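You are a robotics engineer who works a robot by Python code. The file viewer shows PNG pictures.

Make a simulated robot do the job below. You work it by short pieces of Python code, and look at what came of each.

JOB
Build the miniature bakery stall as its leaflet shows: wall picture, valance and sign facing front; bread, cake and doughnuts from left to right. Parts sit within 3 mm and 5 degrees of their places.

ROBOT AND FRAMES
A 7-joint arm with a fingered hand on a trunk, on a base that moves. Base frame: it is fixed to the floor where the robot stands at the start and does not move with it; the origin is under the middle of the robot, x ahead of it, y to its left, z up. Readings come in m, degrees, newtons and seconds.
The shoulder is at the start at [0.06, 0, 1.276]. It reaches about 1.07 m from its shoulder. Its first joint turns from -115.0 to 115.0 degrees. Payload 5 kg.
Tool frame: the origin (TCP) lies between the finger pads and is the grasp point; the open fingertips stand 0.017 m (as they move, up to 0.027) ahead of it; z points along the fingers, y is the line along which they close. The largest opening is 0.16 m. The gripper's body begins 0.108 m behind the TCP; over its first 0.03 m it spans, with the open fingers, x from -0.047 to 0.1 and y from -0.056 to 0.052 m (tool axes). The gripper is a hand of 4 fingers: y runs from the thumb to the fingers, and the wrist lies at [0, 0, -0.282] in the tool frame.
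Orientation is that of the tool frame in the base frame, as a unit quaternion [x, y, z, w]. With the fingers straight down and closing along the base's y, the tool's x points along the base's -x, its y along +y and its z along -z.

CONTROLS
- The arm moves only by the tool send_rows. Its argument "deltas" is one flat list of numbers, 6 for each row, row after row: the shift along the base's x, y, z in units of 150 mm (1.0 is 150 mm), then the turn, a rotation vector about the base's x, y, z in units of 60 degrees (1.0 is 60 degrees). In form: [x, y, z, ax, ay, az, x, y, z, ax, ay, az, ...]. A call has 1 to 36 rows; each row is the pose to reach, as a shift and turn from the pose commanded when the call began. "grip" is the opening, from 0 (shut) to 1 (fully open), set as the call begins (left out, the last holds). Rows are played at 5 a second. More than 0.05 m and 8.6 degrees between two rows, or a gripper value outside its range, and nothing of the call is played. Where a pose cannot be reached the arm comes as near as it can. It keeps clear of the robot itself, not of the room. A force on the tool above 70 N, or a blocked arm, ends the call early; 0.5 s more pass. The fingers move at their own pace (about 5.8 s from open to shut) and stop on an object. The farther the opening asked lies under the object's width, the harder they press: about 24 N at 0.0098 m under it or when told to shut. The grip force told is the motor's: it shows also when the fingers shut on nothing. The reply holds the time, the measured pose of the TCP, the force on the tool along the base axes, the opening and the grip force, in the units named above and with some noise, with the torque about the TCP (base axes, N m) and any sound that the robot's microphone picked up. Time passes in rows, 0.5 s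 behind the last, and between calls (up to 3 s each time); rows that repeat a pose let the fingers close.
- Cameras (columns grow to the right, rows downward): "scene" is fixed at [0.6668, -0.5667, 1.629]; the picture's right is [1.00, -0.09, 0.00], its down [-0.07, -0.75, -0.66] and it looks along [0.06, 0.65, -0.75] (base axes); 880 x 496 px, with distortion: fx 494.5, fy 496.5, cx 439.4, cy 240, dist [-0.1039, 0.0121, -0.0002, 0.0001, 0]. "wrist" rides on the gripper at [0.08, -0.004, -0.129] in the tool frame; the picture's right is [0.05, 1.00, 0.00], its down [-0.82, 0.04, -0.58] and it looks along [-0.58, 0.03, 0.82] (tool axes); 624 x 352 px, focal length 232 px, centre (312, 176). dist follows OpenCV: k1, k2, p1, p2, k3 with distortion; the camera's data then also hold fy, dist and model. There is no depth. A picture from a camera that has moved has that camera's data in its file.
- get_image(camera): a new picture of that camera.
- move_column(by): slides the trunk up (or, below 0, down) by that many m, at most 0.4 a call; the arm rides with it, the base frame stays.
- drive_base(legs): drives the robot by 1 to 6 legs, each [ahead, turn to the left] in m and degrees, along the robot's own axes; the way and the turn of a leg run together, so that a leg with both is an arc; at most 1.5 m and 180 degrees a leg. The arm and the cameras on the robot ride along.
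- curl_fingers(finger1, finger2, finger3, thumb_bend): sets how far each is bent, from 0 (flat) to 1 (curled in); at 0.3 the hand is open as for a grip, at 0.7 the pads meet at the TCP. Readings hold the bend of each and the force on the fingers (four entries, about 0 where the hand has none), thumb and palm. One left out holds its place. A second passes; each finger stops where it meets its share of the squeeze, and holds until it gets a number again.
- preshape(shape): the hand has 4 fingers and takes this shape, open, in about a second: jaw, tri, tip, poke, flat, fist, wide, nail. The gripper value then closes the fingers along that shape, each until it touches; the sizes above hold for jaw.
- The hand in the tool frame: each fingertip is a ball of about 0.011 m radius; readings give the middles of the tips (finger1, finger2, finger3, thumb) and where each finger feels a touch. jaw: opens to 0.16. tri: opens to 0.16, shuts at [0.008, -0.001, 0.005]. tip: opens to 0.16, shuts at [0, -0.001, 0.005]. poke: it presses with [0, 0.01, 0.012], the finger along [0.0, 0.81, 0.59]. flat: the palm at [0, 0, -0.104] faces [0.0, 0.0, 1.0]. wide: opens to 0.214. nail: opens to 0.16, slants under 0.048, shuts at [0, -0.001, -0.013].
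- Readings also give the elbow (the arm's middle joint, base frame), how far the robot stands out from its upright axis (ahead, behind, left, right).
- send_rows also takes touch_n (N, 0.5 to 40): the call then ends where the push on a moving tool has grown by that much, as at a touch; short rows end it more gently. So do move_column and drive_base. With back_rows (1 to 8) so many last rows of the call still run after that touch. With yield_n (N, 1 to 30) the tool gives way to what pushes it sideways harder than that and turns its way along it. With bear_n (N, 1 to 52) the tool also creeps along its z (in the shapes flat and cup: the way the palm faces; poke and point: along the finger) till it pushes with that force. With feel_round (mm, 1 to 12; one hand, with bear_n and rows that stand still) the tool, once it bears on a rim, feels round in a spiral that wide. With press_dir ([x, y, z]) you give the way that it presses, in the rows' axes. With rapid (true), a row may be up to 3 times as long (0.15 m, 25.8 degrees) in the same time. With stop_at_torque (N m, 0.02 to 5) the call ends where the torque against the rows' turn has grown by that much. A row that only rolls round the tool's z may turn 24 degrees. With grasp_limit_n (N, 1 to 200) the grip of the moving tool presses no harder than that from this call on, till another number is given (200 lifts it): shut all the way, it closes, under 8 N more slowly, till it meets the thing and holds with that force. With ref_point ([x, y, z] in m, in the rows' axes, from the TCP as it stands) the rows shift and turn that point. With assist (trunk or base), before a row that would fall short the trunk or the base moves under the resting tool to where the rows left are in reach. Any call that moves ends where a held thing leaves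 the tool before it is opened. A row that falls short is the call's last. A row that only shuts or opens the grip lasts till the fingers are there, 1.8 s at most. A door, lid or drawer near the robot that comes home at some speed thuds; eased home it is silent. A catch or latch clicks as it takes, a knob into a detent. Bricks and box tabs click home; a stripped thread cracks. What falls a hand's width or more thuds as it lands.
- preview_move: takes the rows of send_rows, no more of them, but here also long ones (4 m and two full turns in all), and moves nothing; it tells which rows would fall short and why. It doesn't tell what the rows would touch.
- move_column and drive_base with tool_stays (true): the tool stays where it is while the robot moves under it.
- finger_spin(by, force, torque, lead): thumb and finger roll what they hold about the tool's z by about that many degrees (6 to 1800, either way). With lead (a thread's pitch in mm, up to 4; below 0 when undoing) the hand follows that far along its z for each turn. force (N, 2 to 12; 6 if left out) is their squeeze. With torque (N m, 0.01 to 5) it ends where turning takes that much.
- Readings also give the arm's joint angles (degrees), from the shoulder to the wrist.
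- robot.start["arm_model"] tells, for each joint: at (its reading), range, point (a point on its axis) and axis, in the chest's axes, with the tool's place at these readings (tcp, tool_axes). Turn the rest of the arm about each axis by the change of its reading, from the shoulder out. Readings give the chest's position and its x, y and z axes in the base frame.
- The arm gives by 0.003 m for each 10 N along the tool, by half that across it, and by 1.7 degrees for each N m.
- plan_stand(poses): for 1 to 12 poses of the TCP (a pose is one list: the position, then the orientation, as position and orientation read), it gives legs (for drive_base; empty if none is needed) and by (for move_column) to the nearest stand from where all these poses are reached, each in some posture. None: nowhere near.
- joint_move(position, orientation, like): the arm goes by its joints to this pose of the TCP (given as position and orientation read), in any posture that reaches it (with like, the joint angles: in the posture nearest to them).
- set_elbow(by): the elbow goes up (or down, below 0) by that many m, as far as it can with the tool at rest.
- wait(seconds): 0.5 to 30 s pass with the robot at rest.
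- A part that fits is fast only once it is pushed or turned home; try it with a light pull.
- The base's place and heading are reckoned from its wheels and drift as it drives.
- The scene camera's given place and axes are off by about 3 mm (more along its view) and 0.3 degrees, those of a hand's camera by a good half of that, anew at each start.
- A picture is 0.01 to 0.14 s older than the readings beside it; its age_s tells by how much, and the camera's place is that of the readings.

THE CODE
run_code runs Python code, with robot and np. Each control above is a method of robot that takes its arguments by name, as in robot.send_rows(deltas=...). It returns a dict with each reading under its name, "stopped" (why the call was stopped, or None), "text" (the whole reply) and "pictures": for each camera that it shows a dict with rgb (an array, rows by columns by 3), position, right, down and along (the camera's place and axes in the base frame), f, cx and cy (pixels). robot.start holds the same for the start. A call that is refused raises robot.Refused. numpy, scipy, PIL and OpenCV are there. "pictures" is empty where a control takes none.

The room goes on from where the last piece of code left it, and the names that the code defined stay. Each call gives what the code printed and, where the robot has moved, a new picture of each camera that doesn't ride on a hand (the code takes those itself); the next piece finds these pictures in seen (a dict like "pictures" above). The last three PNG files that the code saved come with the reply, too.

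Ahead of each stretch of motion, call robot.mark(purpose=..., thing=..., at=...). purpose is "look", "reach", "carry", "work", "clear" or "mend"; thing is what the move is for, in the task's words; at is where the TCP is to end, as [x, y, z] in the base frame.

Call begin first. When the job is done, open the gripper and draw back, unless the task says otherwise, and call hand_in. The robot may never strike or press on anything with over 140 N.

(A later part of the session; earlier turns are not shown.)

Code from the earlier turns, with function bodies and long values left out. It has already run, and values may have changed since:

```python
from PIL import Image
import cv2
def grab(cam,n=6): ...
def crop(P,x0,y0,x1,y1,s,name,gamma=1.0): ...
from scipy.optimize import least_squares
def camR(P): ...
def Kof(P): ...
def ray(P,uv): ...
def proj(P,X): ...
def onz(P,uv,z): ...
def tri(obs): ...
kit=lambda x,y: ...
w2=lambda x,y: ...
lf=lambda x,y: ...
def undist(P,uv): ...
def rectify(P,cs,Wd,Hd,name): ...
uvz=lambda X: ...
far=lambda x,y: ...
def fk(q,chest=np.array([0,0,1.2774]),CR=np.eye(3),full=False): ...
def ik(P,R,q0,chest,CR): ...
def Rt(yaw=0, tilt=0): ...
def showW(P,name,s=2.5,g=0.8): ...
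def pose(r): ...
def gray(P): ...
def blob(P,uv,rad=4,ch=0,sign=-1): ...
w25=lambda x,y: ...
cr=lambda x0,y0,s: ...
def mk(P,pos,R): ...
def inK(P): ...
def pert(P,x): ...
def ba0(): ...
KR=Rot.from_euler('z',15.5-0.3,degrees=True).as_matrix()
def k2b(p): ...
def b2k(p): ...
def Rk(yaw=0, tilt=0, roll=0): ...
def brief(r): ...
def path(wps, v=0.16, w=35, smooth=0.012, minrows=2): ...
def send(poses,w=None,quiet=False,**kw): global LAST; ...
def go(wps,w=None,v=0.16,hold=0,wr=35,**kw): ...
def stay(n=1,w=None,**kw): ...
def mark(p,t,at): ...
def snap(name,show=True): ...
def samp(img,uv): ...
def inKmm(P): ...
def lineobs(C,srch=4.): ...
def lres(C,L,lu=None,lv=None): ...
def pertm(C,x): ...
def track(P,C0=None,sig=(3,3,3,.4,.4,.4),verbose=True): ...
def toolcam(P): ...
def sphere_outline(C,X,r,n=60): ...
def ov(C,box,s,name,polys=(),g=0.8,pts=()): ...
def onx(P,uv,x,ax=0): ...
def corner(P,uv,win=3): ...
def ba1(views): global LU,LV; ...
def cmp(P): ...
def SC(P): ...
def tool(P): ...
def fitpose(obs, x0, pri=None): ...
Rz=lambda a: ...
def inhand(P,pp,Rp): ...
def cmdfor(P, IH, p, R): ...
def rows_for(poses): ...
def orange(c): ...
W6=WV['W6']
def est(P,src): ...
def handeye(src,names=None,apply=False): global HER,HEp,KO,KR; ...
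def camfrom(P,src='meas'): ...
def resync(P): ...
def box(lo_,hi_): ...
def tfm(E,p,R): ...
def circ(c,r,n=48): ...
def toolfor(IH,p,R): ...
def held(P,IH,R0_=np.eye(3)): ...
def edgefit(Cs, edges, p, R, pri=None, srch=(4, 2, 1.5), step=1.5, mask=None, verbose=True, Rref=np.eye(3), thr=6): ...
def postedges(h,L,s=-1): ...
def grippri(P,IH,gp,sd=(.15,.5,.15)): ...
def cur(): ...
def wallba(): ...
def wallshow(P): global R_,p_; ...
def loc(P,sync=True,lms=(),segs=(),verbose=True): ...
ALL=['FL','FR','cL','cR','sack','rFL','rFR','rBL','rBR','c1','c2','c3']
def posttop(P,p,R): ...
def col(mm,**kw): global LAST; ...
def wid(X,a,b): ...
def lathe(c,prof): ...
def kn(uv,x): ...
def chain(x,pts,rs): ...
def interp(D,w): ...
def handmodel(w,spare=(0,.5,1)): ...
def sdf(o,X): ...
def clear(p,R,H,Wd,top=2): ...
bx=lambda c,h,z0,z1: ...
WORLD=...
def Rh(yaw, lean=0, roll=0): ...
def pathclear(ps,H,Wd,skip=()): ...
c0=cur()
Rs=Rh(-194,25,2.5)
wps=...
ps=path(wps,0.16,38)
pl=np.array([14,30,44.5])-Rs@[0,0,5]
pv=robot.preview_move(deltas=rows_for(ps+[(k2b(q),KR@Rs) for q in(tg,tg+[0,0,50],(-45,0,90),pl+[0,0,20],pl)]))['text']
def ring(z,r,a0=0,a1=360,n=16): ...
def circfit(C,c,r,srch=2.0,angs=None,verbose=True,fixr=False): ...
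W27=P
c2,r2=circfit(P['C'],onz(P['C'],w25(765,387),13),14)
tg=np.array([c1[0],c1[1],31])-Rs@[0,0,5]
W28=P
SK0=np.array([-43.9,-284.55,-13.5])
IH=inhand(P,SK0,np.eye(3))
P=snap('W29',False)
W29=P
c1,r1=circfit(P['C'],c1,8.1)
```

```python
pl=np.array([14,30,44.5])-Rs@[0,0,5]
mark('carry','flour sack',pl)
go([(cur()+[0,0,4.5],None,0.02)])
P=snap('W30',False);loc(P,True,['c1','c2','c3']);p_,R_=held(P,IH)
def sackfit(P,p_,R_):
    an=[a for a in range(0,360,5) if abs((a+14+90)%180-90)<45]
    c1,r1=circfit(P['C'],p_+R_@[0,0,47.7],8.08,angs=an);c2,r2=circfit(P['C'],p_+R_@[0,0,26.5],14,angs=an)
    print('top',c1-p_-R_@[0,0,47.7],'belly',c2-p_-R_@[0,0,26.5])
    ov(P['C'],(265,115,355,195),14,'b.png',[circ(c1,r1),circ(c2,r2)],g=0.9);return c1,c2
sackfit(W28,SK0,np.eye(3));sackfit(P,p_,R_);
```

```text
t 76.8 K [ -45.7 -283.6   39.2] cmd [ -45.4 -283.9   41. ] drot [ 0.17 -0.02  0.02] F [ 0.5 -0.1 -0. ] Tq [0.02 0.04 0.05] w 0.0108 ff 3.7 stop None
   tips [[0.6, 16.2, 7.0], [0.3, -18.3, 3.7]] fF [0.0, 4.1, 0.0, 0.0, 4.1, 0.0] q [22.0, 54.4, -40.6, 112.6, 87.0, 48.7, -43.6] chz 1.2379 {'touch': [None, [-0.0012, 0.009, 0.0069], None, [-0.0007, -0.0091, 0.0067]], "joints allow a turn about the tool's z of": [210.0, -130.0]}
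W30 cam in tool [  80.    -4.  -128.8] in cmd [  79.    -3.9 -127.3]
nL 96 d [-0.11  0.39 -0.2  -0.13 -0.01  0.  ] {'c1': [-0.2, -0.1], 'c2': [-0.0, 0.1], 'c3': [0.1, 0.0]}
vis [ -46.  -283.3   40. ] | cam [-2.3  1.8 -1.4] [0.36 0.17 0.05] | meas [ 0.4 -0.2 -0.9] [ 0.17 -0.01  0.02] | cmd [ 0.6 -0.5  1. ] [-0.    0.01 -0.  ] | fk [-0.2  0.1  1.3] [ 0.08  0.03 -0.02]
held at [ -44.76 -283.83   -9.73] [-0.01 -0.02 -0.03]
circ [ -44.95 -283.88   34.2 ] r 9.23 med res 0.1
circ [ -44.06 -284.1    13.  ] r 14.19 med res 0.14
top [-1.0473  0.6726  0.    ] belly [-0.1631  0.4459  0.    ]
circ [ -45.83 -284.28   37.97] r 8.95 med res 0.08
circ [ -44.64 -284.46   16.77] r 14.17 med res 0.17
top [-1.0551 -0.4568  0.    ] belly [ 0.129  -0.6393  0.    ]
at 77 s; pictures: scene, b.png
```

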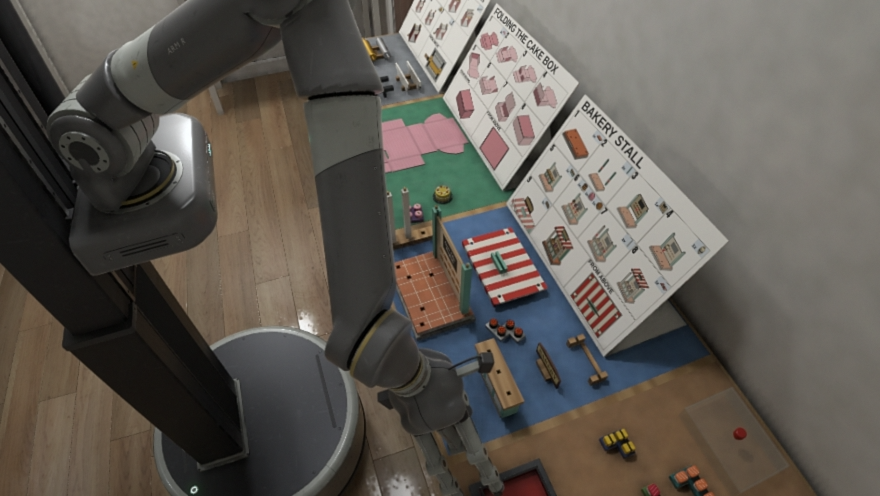

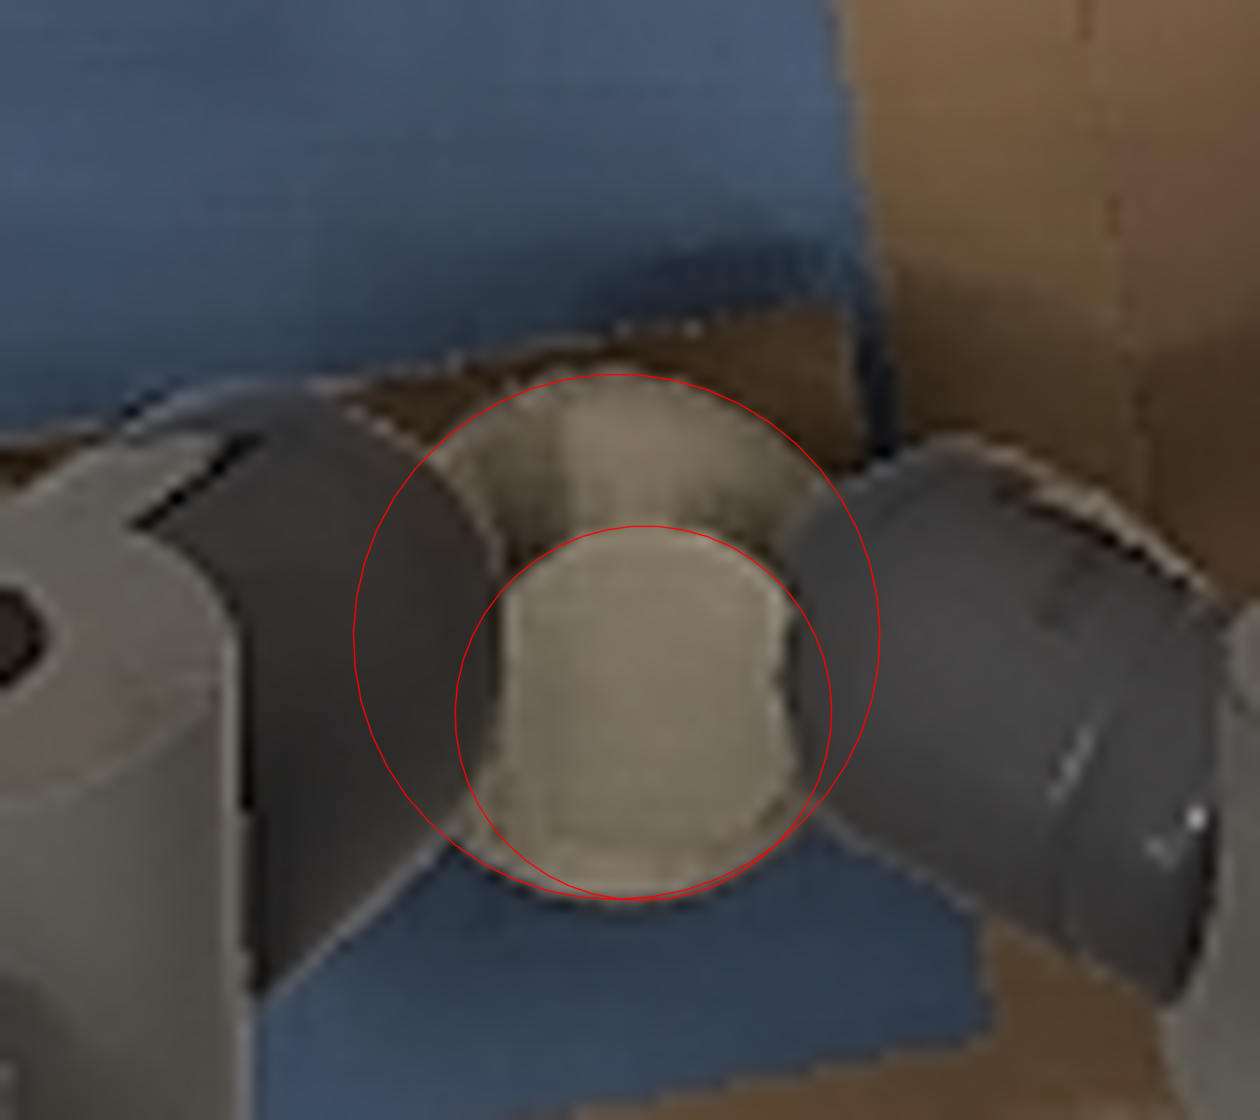

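```python
W30=P
LAST=robot.wait(seconds=1.5);brief(LAST)
P=snap('W31',False);loc(P,True,['c1','c2','c3']);p_,R_=held(P,IH);sackfit(P,p_,R_)
a=np.hstack([Q['fl'][130:190,280:340] for Q in(W28,W29,W30,P)]);Image.fromarray(np.clip(cv2.resize(a,None,fx=7,fy=7,interpolation=cv2.INTER_CUBIC)*1.6,0,255).astype(np.uint8)).save('a.png')
for Q in(W28,W29,W30,P):
    g=gray(Q)[135:185,306:313].mean(1);d=np.abs(np.diff(g));print([round(135.5+(np.arange(a0,a1)@d[a0:a1]**2)/(d[a0:a1]**2).sum(),2) for a0,a1 in((3,10),(14,21),(42,48))])
```

```text
t 78.3 K [ -45.6 -283.6   39.2] cmd [ -46.  -283.3   40. ] drot [ 0.17 -0.01  0.02] F [-0.1 -0.6  0.3] Tq [ 0.01 -0.01 -0.01] w 0.0108 ff 3.7 stop None
   tips [[0.6, 16.2, 7.0], [0.3, -18.3, 3.7]] fF [0.1, 4.1, 0.0, 0.0, 4.1, 0.1] q [22.0, 54.4, -40.6, 112.6, 87.0, 48.7, -43.6] chz 1.2379 {'mean force': [0.31, 0.14, -0.37], 'touch': [None, [-0.0007, 0.0089, 0.0073], None, [-0.0002, -0.0085, 0.006]]}
W31 cam in tool [  79.9   -4.1 -128.9] in cmd [  80.1   -3.5 -127.8]
nL 98 d [-0.21  0.43 -0.19 -0.12 -0.01  0.  ] {'c1': [-0.2, -0.0], 'c2': [-0.0, 0.1], 'c3': [0.1, 0.0]}
vis [ -46.  -283.3   40. ] | cam [-2.3  1.8 -1.4] [0.36 0.15 0.05] | meas [ 0.5 -0.3 -0.9] [ 0.16 -0.01  0.02] | cmd [ 0. -0. -0.] [-0.01 -0.    0.  ] | fk [-0.1  0.   1.3] [ 0.08  0.03 -0.02]
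held at [ -44.76 -283.79   -9.72] [-0.   -0.01 -0.03]
circ [ -45.82 -284.22   37.98] r 8.94 med res 0.1
circ [ -44.63 -284.38   16.78] r 14.16 med res 0.16
top [-1.0473 -0.4368  0.    ] belly [ 0.1409 -0.5955  0.    ]
[np.float64(142.07), np.float64(152.5), np.float64(179.51)]
[np.float64(141.81), np.float64(152.55), np.float64(179.51)]
[np.float64(141.18), np.float64(152.58), np.float64(178.61)]
[np.float64(141.19), np.float64(152.57), np.float64(178.61)]
at 78 s; pictures: scene, b.png, a.png
```

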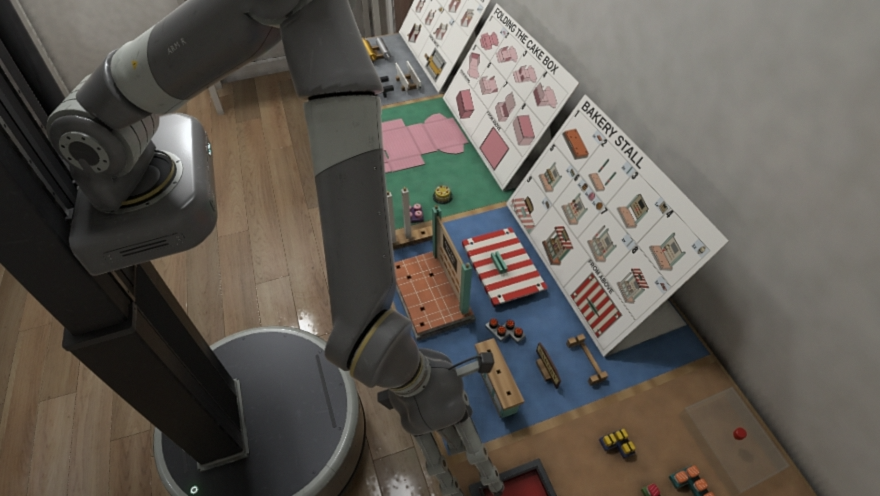

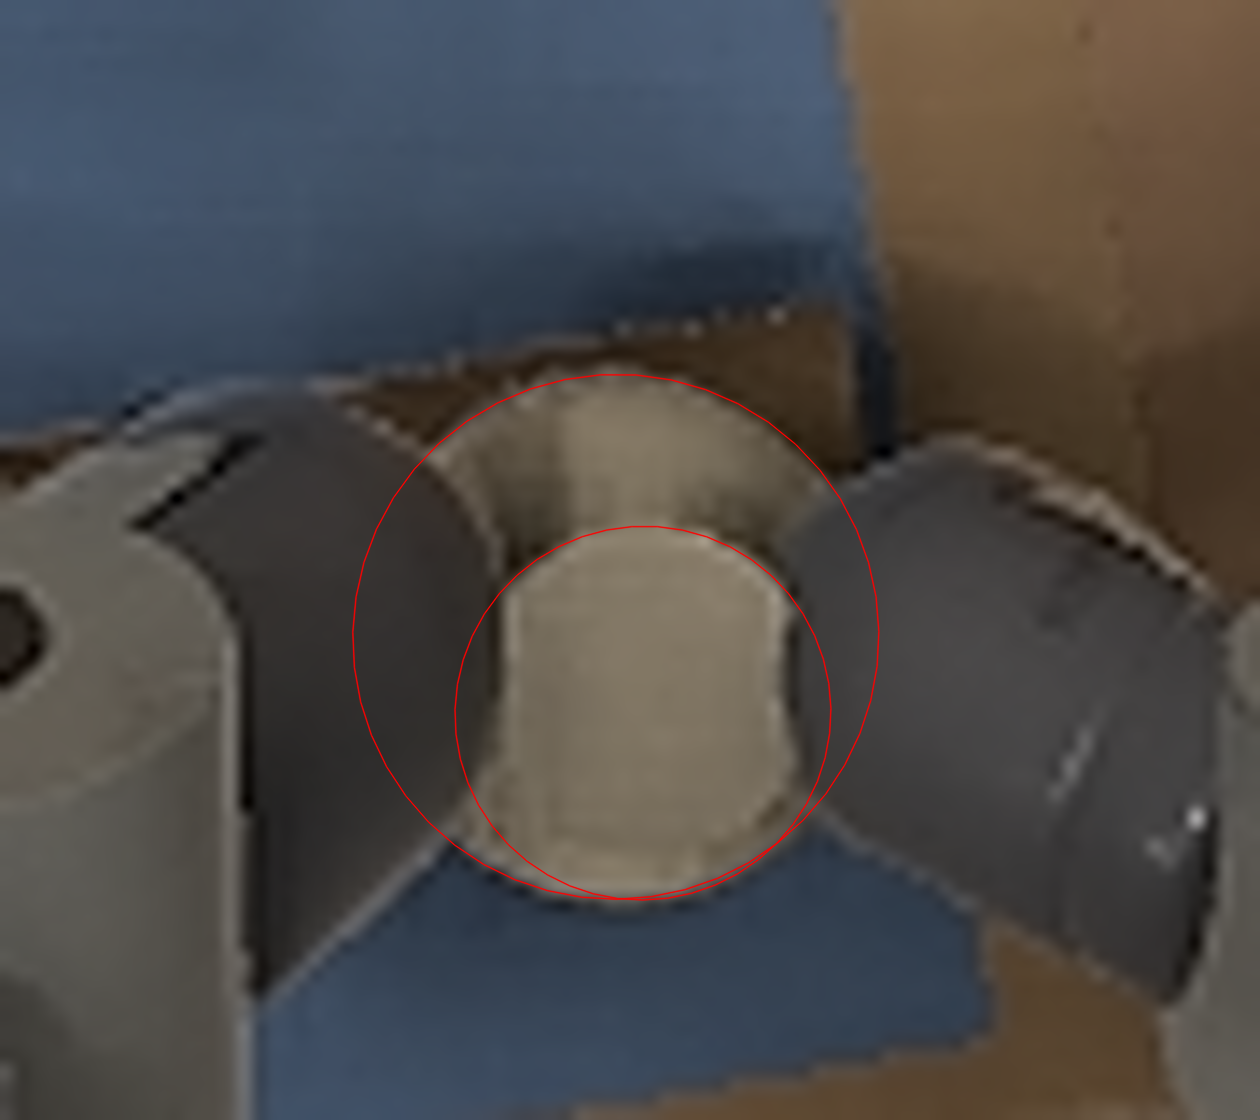

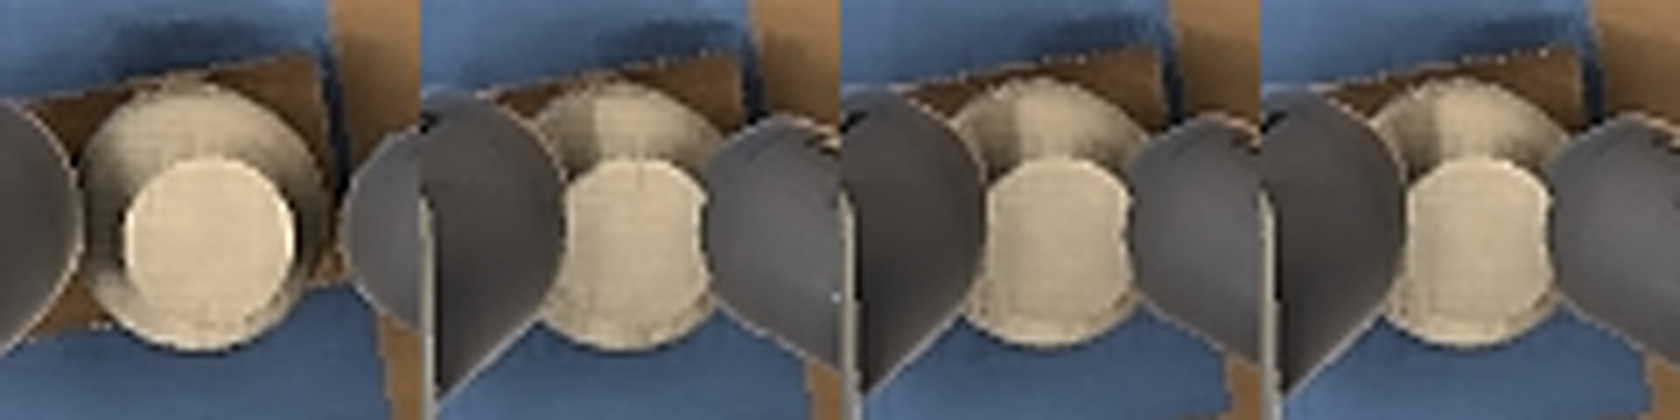

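```python
c0=cur();pc,Rc=toolfor(IH,(14,30,13),np.eye(3));print(pc)
wps=[(c0+[0,0,12],None,0.04),(c0+[0,3,42],None,0.07),((-45,-60,82),None,0.12),((-25,15,74),None,0.1),(pc+[-6,-1,4],None,0.06),(pc,Rc,0.04)]
ps=path(wps);print(len(ps),pathclear(ps,handmodel(12),WORLD))
send(ps)
P=snap('W32');loc(P,True,ALL[:4]+['rFL','rFR']);p_,R_=held(P,IH);sackfit(P,p_,R_)
SKM=lambda p,R:tfm(lathe((0,0,0),[(-7,3),(0,12),(17,14.2),(21,14.2),(26.5,14),(47.7,8.08)]),p,R)
ov(SC(P),(400,235,465,300),18,'s.png',SKM(p_,R_),g=0.7);
```

```text
[12.737  30.4836 62.7713]
23 [(6.2, 'f1', 'BR', 22), (7.5, 'thumb', 'BL', 22), (8.6, 'thumb', 'wall', 22), (17.6, 'thumb', 'loaf', 0)]
t 83.2 K [13.8 31.6 62.9] cmd [12.7 30.5 62.8] drot [ 0.16 -0.03 -0.01] F [ 0.5  1.  -0.3] Tq [-0.01  0.    0.03] w 0.0108 ff 4.0 stop None
   tips [[0.6, 16.2, 7.0], [0.3, -18.3, 3.7]] fF [0.1, 4.0, 0.0, 0.0, 4.0, 0.0] q [-21.9, 40.5, -38.6, 138.1, 126.6, 28.8, -41.1] chz 1.2379 {'touch': [None, [-0.0006, 0.0094, 0.007], None, [0.0002, -0.0091, 0.0059]], "joints allow a turn about the tool's z of": [250.0, -150.0]}
W32 cam in tool [  79.8   -4.5 -129.5] in cmd [  80.6   -5.4 -129.4]
nL 305 d [-0.42  0.12 -0.55 -0.09  0.03 -0.01] {'FL': [-0.1, 0.1], 'FR': [-0.4, 1.2], 'cL': [-0.1, 0.1], 'rFL': [0.1, 0.2], 'rFR': [0.2, -0.2]}
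vis [13.  31.4 63.1] | cam [-2.4  2.7 -0.2] [0.29 0.14 0.03] | meas [ 0.8  0.1 -0.2] [ 0.12 -0.09  0.03] | cmd [-0.3 -0.9 -0.4] [-0.03 -0.06  0.04] | fk [0.2 0.1 1.3] [ 0.05  0.03 -0.02]
held at [14.2  30.96 13.35] [ 0.03  0.06 -0.04]
circ [13.29 30.36 61.05] r 8.99 med res 0.15
circ [13.99 30.96 39.85] r 13.69 med res 0.15
top [-0.9677 -0.5726  0.    ] belly [-0.2427  0.0148  0.    ]
at 83 s; pictures: scene, w.png, b.png, s.png
```

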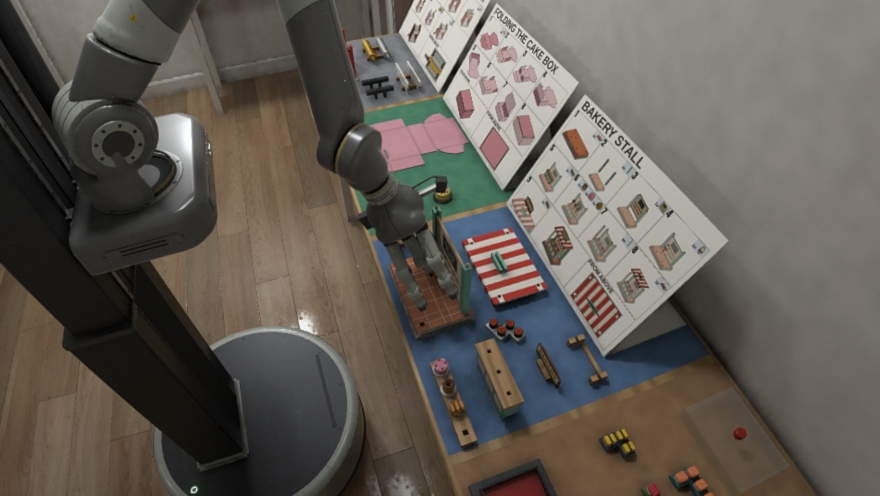

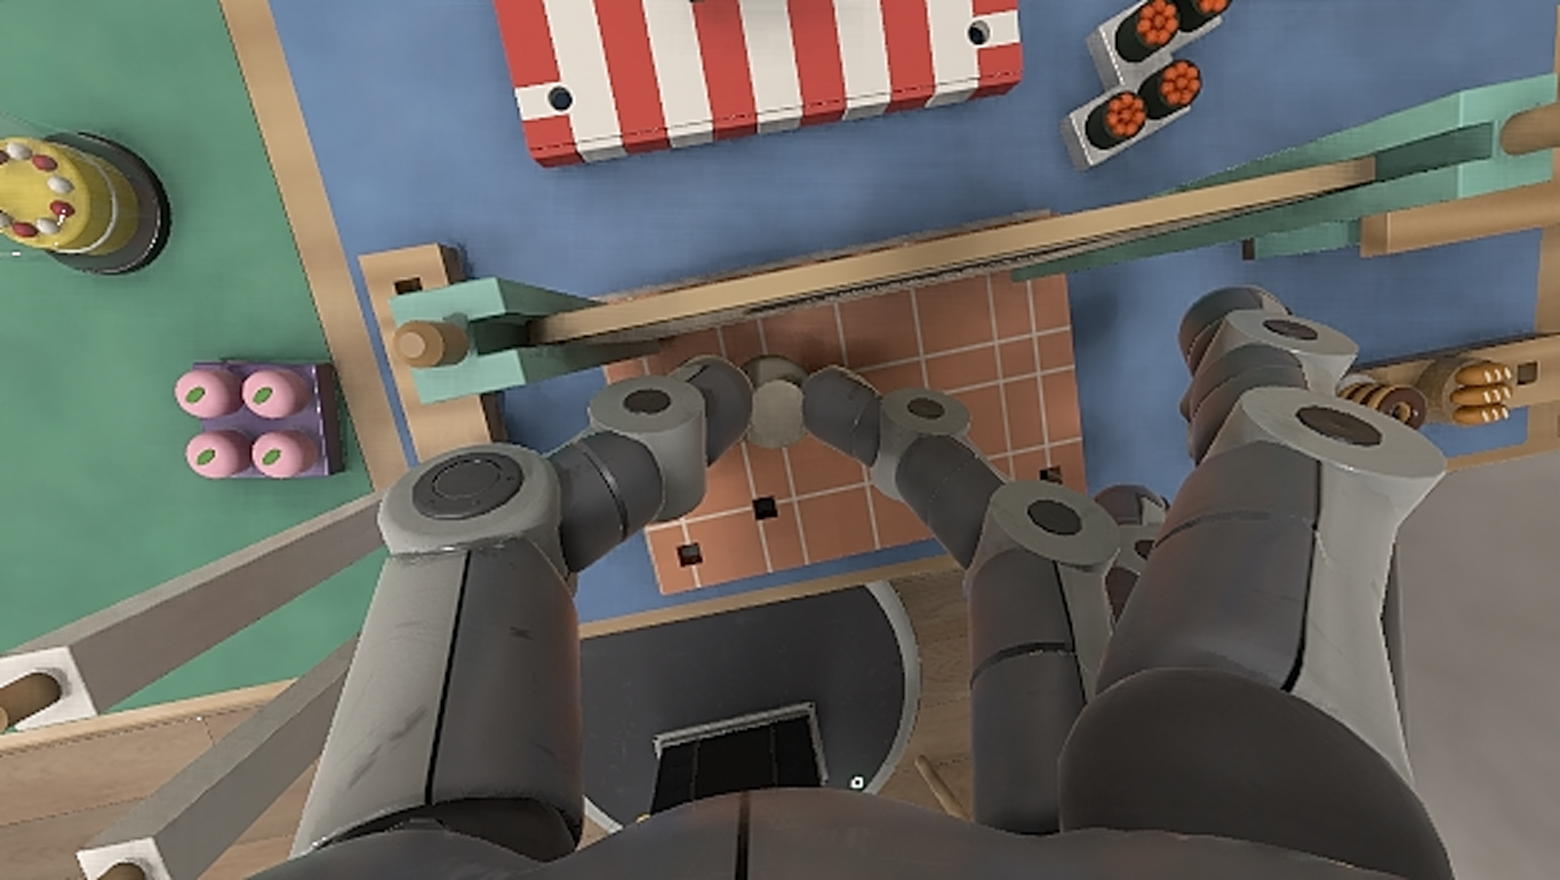

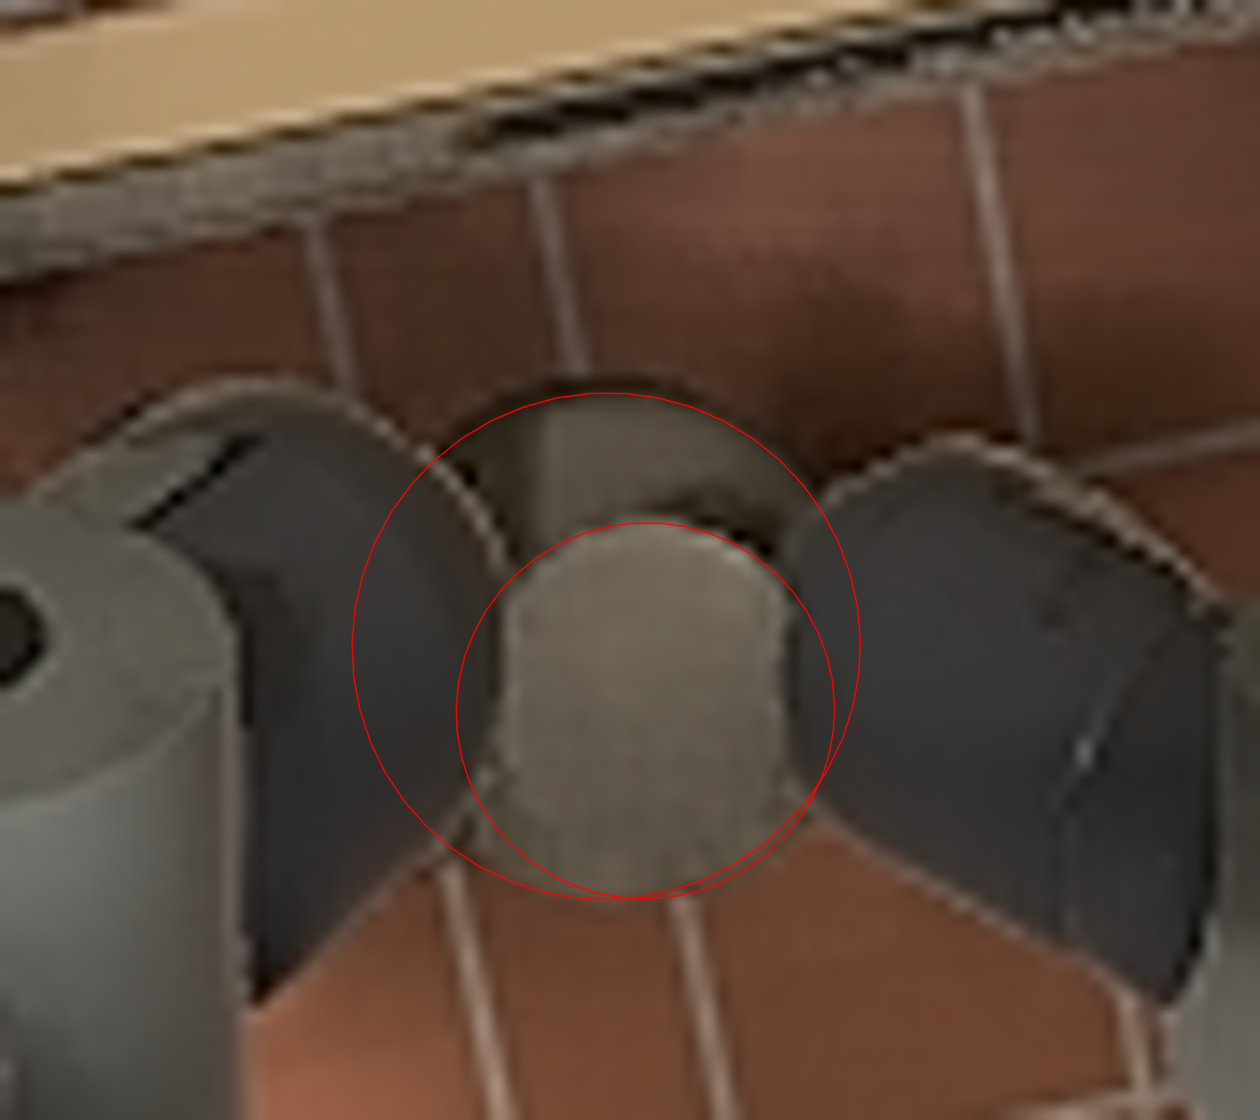

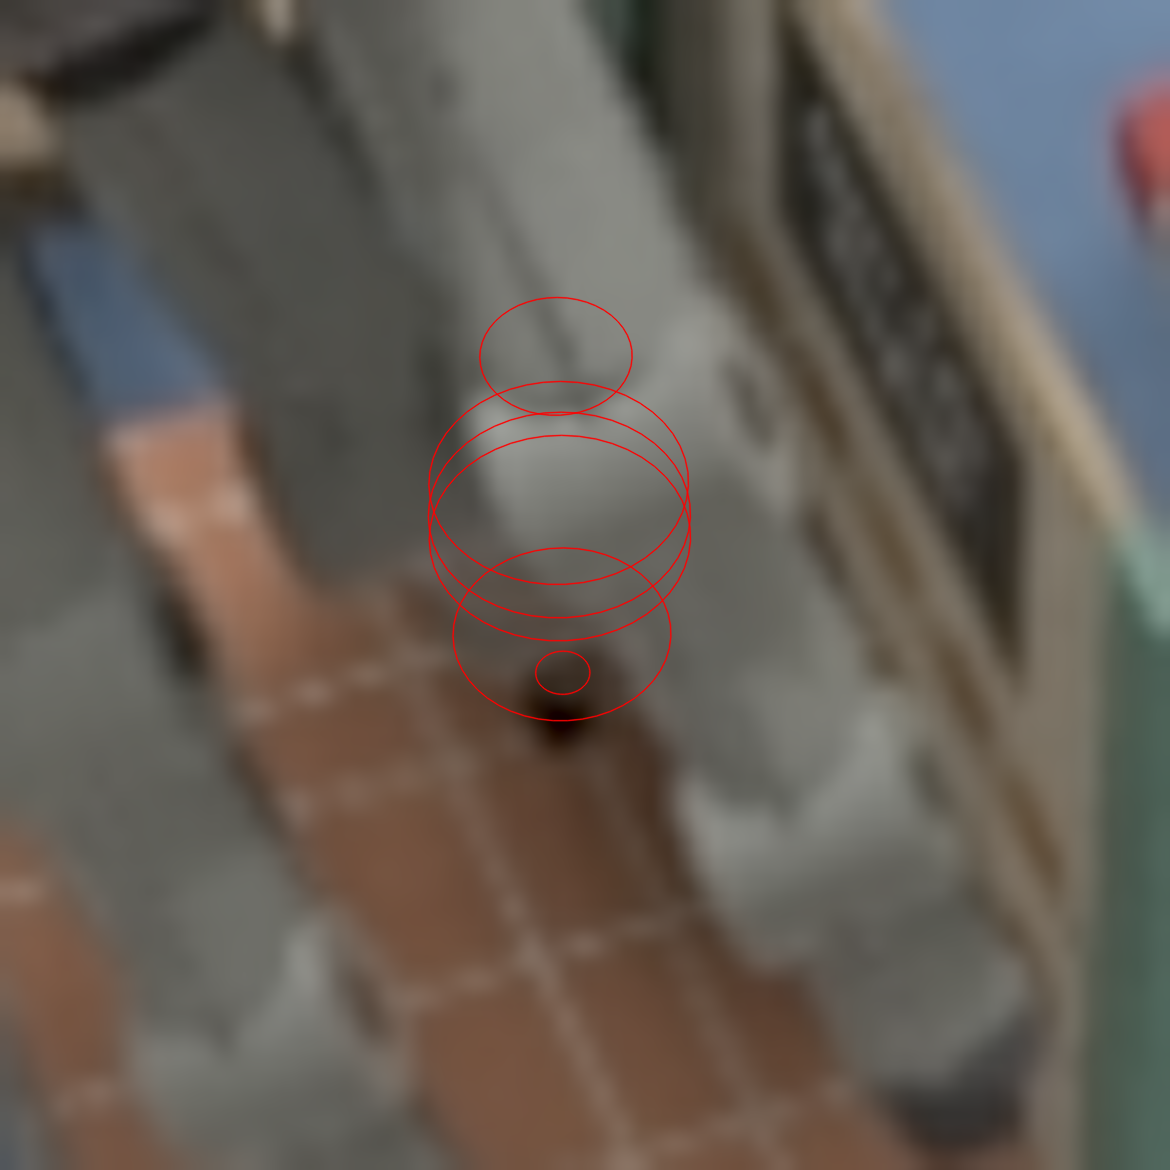

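```python
mark('work','flour sack',cur()-[0,0,13])
c0=cur()
go([(c0+[-.5,-.4,-3],None,0.012),(c0+[-.5,-.4,-18],None,0.012)],touch_n=2)
P=snap('W33',False);loc(P,True,['FL','cL','rFL','rFR']);p_,R_=held(P,IH);sackfit(P,p_,R_)
ov(SC(P),(400,235,465,300),18,'s.png',g=0.7);
```

```text
t 85.8 K [12.3 32.  45.6] cmd [12.5 31.  45.1] drot [ 0.02 -0.06  0.01] F [-0.1  0.2  1.6] Tq [-0.03 -0.02 -0.01] w 0.0101 ff 4.4 stop stopped in row 10: the force on the tool changed by as much as was asked; the commanded pose now lies on the row's line, as far along as the tool got
   tips [[-0.6, 15.6, 6.5], [0.3, -18.3, 3.7]] fF [0.0, 5.0, 0.1, 0.1, 4.6, 0.0] q [-21.7, 44.0, -38.0, 137.7, 129.2, 31.9, -43.9] chz 1.2381 {'touch': [None, [-0.0005, 0.009, 0.0065], None, [-0.0006, -0.0079, 0.0054]], "joints allow a turn about the tool's z of": [250.0, -150.0], 'stopped in row 10': "the force on the tool changed by as much as was asked; the commanded pose now lies on the row's line, as far along as the tool got"}
W33 cam in tool [  80.    -3.3 -129.4] in cmd [  79.9   -3.3 -129.5]
nL 319 d [-0.41 -0.48 -0.36 -0.06  0.02  0.  ] {'FL': [-0.0, 0.1], 'cL': [-0.1, 0.1], 'rFL': [0.2, 0.1]}
vis [11.5 31.2 45.9] | cam [-2.4  2.1 -0.3] [0.19 0.19 0.02] | meas [ 0.8  0.8 -0.3] [ 0.05 -0.04 -0.04] | cmd [ 0.8  0.8 -0.3] [ 0.03  0.02 -0.05] | fk [0.1 0.5 1. ] [0.07 0.01 0.04]
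held at [12.71 30.68 -3.85] [0.   0.04 0.01]
circ [11.7  29.95 43.85] r 8.88 med res 0.12
circ [12.38 29.8  22.65] r 13.69 med res 0.09
top [-1.0446 -0.7256  0.    ] belly [-0.3514 -0.8841  0.    ]
at 86 s; pictures: scene, b.png, s.png
```

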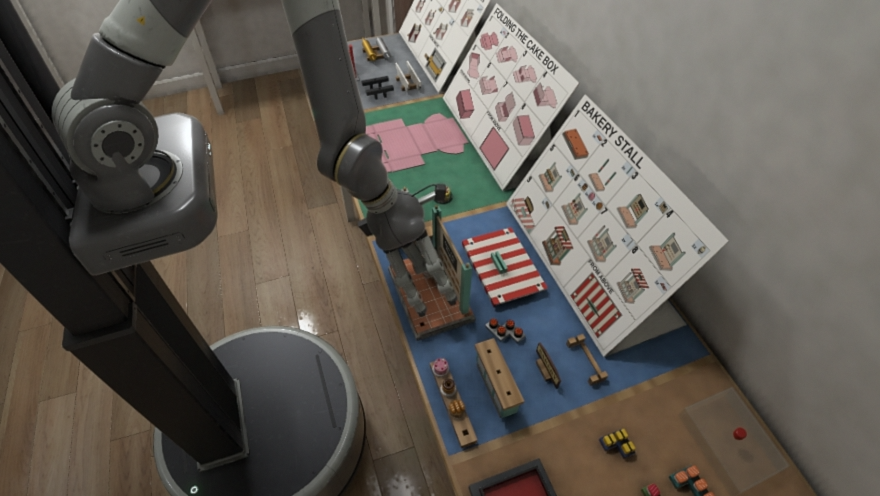

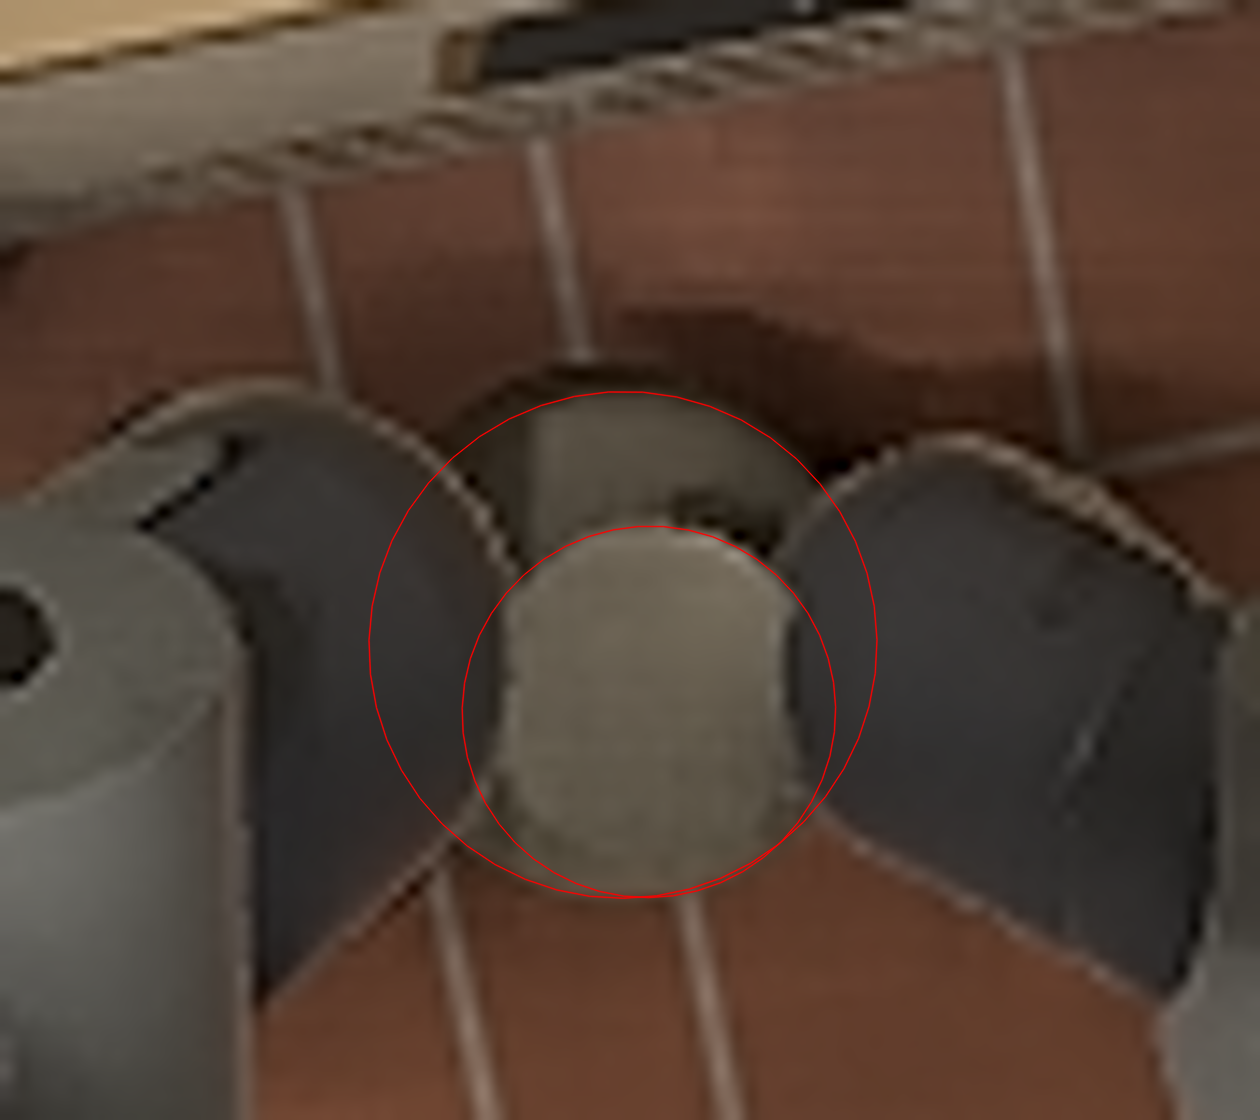

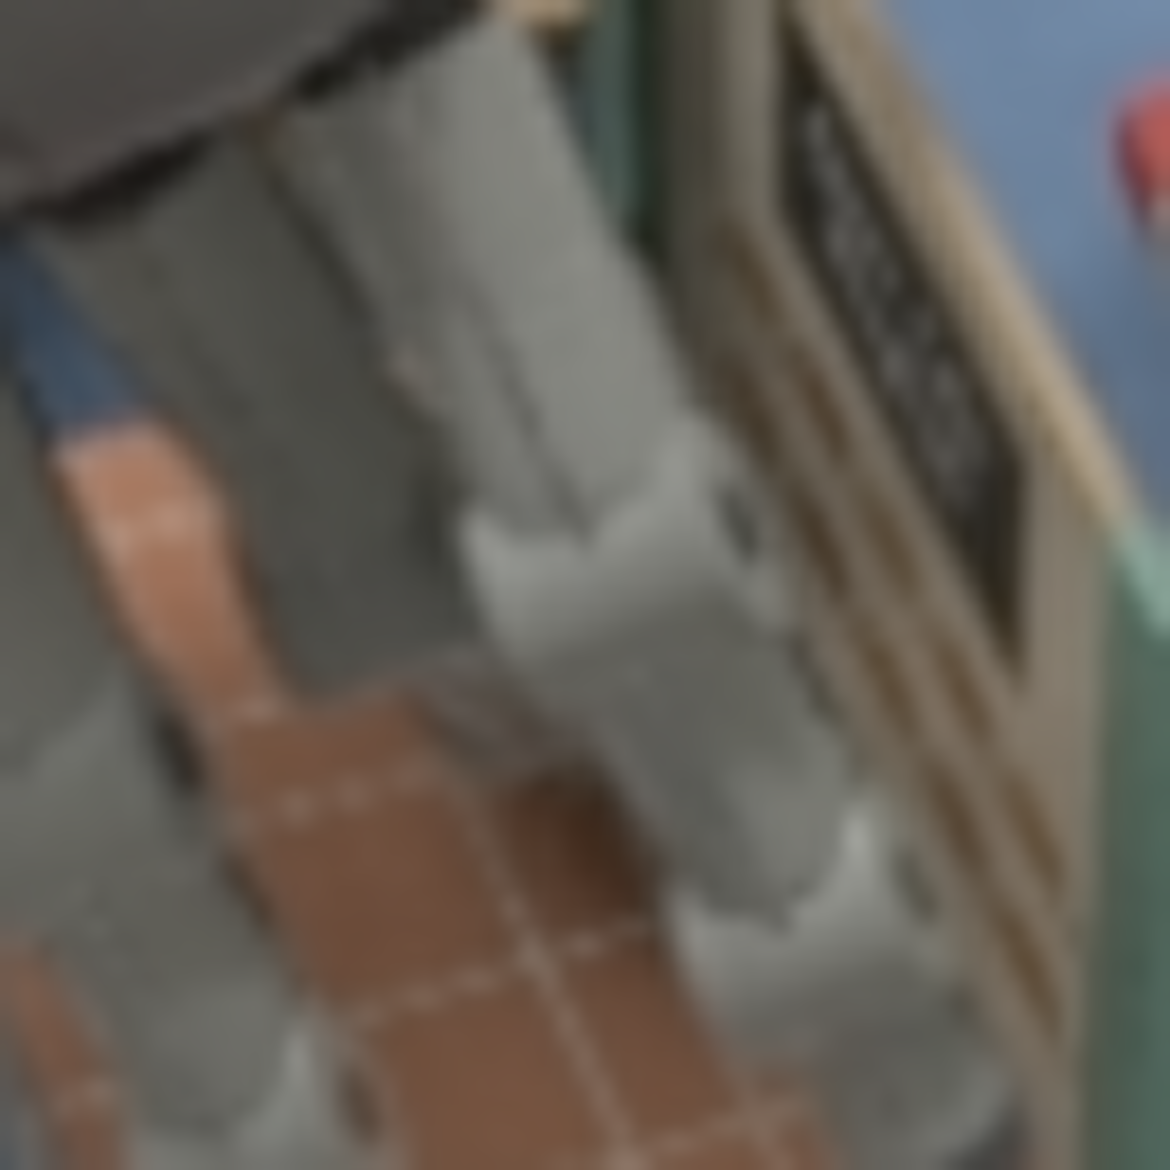

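```python
mark('clear','flour sack',cur()+[-50,0,50])
stay(1,w=24)
P=snap('W34',False);loc(P,True,['FL','cL','rFL','rFR'])
c1,r1=circfit(P['C'],(14,30,44),8.05,srch=1.2,fixr=True)
ov(P['C'],(265,115,355,195),12,'b.png',[circ(c1,r1),circ((14,30,23),14)],g=0.7)
CH=52
def rect(hu,hv,z): return [[(-hu,-hv,z),(-hu,0,z)],[(-hu,0,z),(-hu,hv,z)],[(hu,-hv,z),(hu,0,z)],[(hu,0,z),(hu,hv,z)],[(-hu,-hv,z),(hu,-hv,z)],[(-hu,hv,z),(hu,hv,z)]]
def sq(c,h): return [np.array(e)+c for e in rect(h,h,0)]
CNT=box((-18,-61,CH-7),(18,61,CH))+box((-14,-54,0),(14,54,CH-7))+sum([sq((0,v,CH),3.5) for v in(-40,0,40)],[])
cp,cR=edgefit(W27['C'],rect(18,61,CH),(37.7,-226.4,40-CH),Rz(-1.3),lambda p,R:np.r_[R[:2,2]/.0005])
ov(W27['C'],(85,5,310,120),7,'a.png',tfm(CNT,cp,cR),g=0.8)
ov(W6['C'],(375,90,545,165),9,'c.png',tfm(CNT,cp,cR),g=0.7);
```

```text
t 87.3 K [12.3 32.  45.4] cmd [11.5 31.2 45.9] drot [ 0.07  0.07 -0.04] F [1.3 0.8 1. ] Tq [-0.01  0.01 -0.01] w 0.0225 ff 0.1 stop None
   tips [[-0.2, 22.9, 6.7], [-0.5, -25.5, 4.1]] fF [0.0, 0.1, 0.0, 0.0, 0.0, 0.0] q [-21.7, 44.0, -38.0, 137.7, 129.2, 31.8, -43.8] chz 1.2381 {'mean force': [0.05, 0.04, 0.31], "joints allow a turn about the tool's z of": [250.0, -150.0]}
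W34 cam in tool [  79.8   -3.3 -129.6] in cmd [  80.4   -4.2 -128.8]
nL 332 d [-0.22 -0.32 -0.4  -0.04 -0.    0.02] {'FL': [-0.0, 0.1], 'cL': [-0.1, 0.2], 'rFL': [0.1, 0.0]}
vis [11.6 31.2 45.7] | cam [-2.5  2.  -0.2] [0.17 0.14 0.03] | meas [ 0.8  0.8 -0.3] [ 0.05  0.   -0.03] | cmd [-0.1 -0.   0.2] [-0.02 -0.07  0.02] | fk [-0.3  0.1  1.1] [ 0.03  0.01 -0.02]
circ [13.78 29.72 44.  ] r 8.05 med res 0.09
edgefit [  37.81 -226.4   -12.25] [ 0.    0.   -1.38] sd [0.1  0.12 0.23 0.03 0.03 0.09] res [-0.1, -0.1, 0.1, 0.0, -0.0, 0.0]
at 87 s; pictures: scene, b.png, a.png, c.png
```

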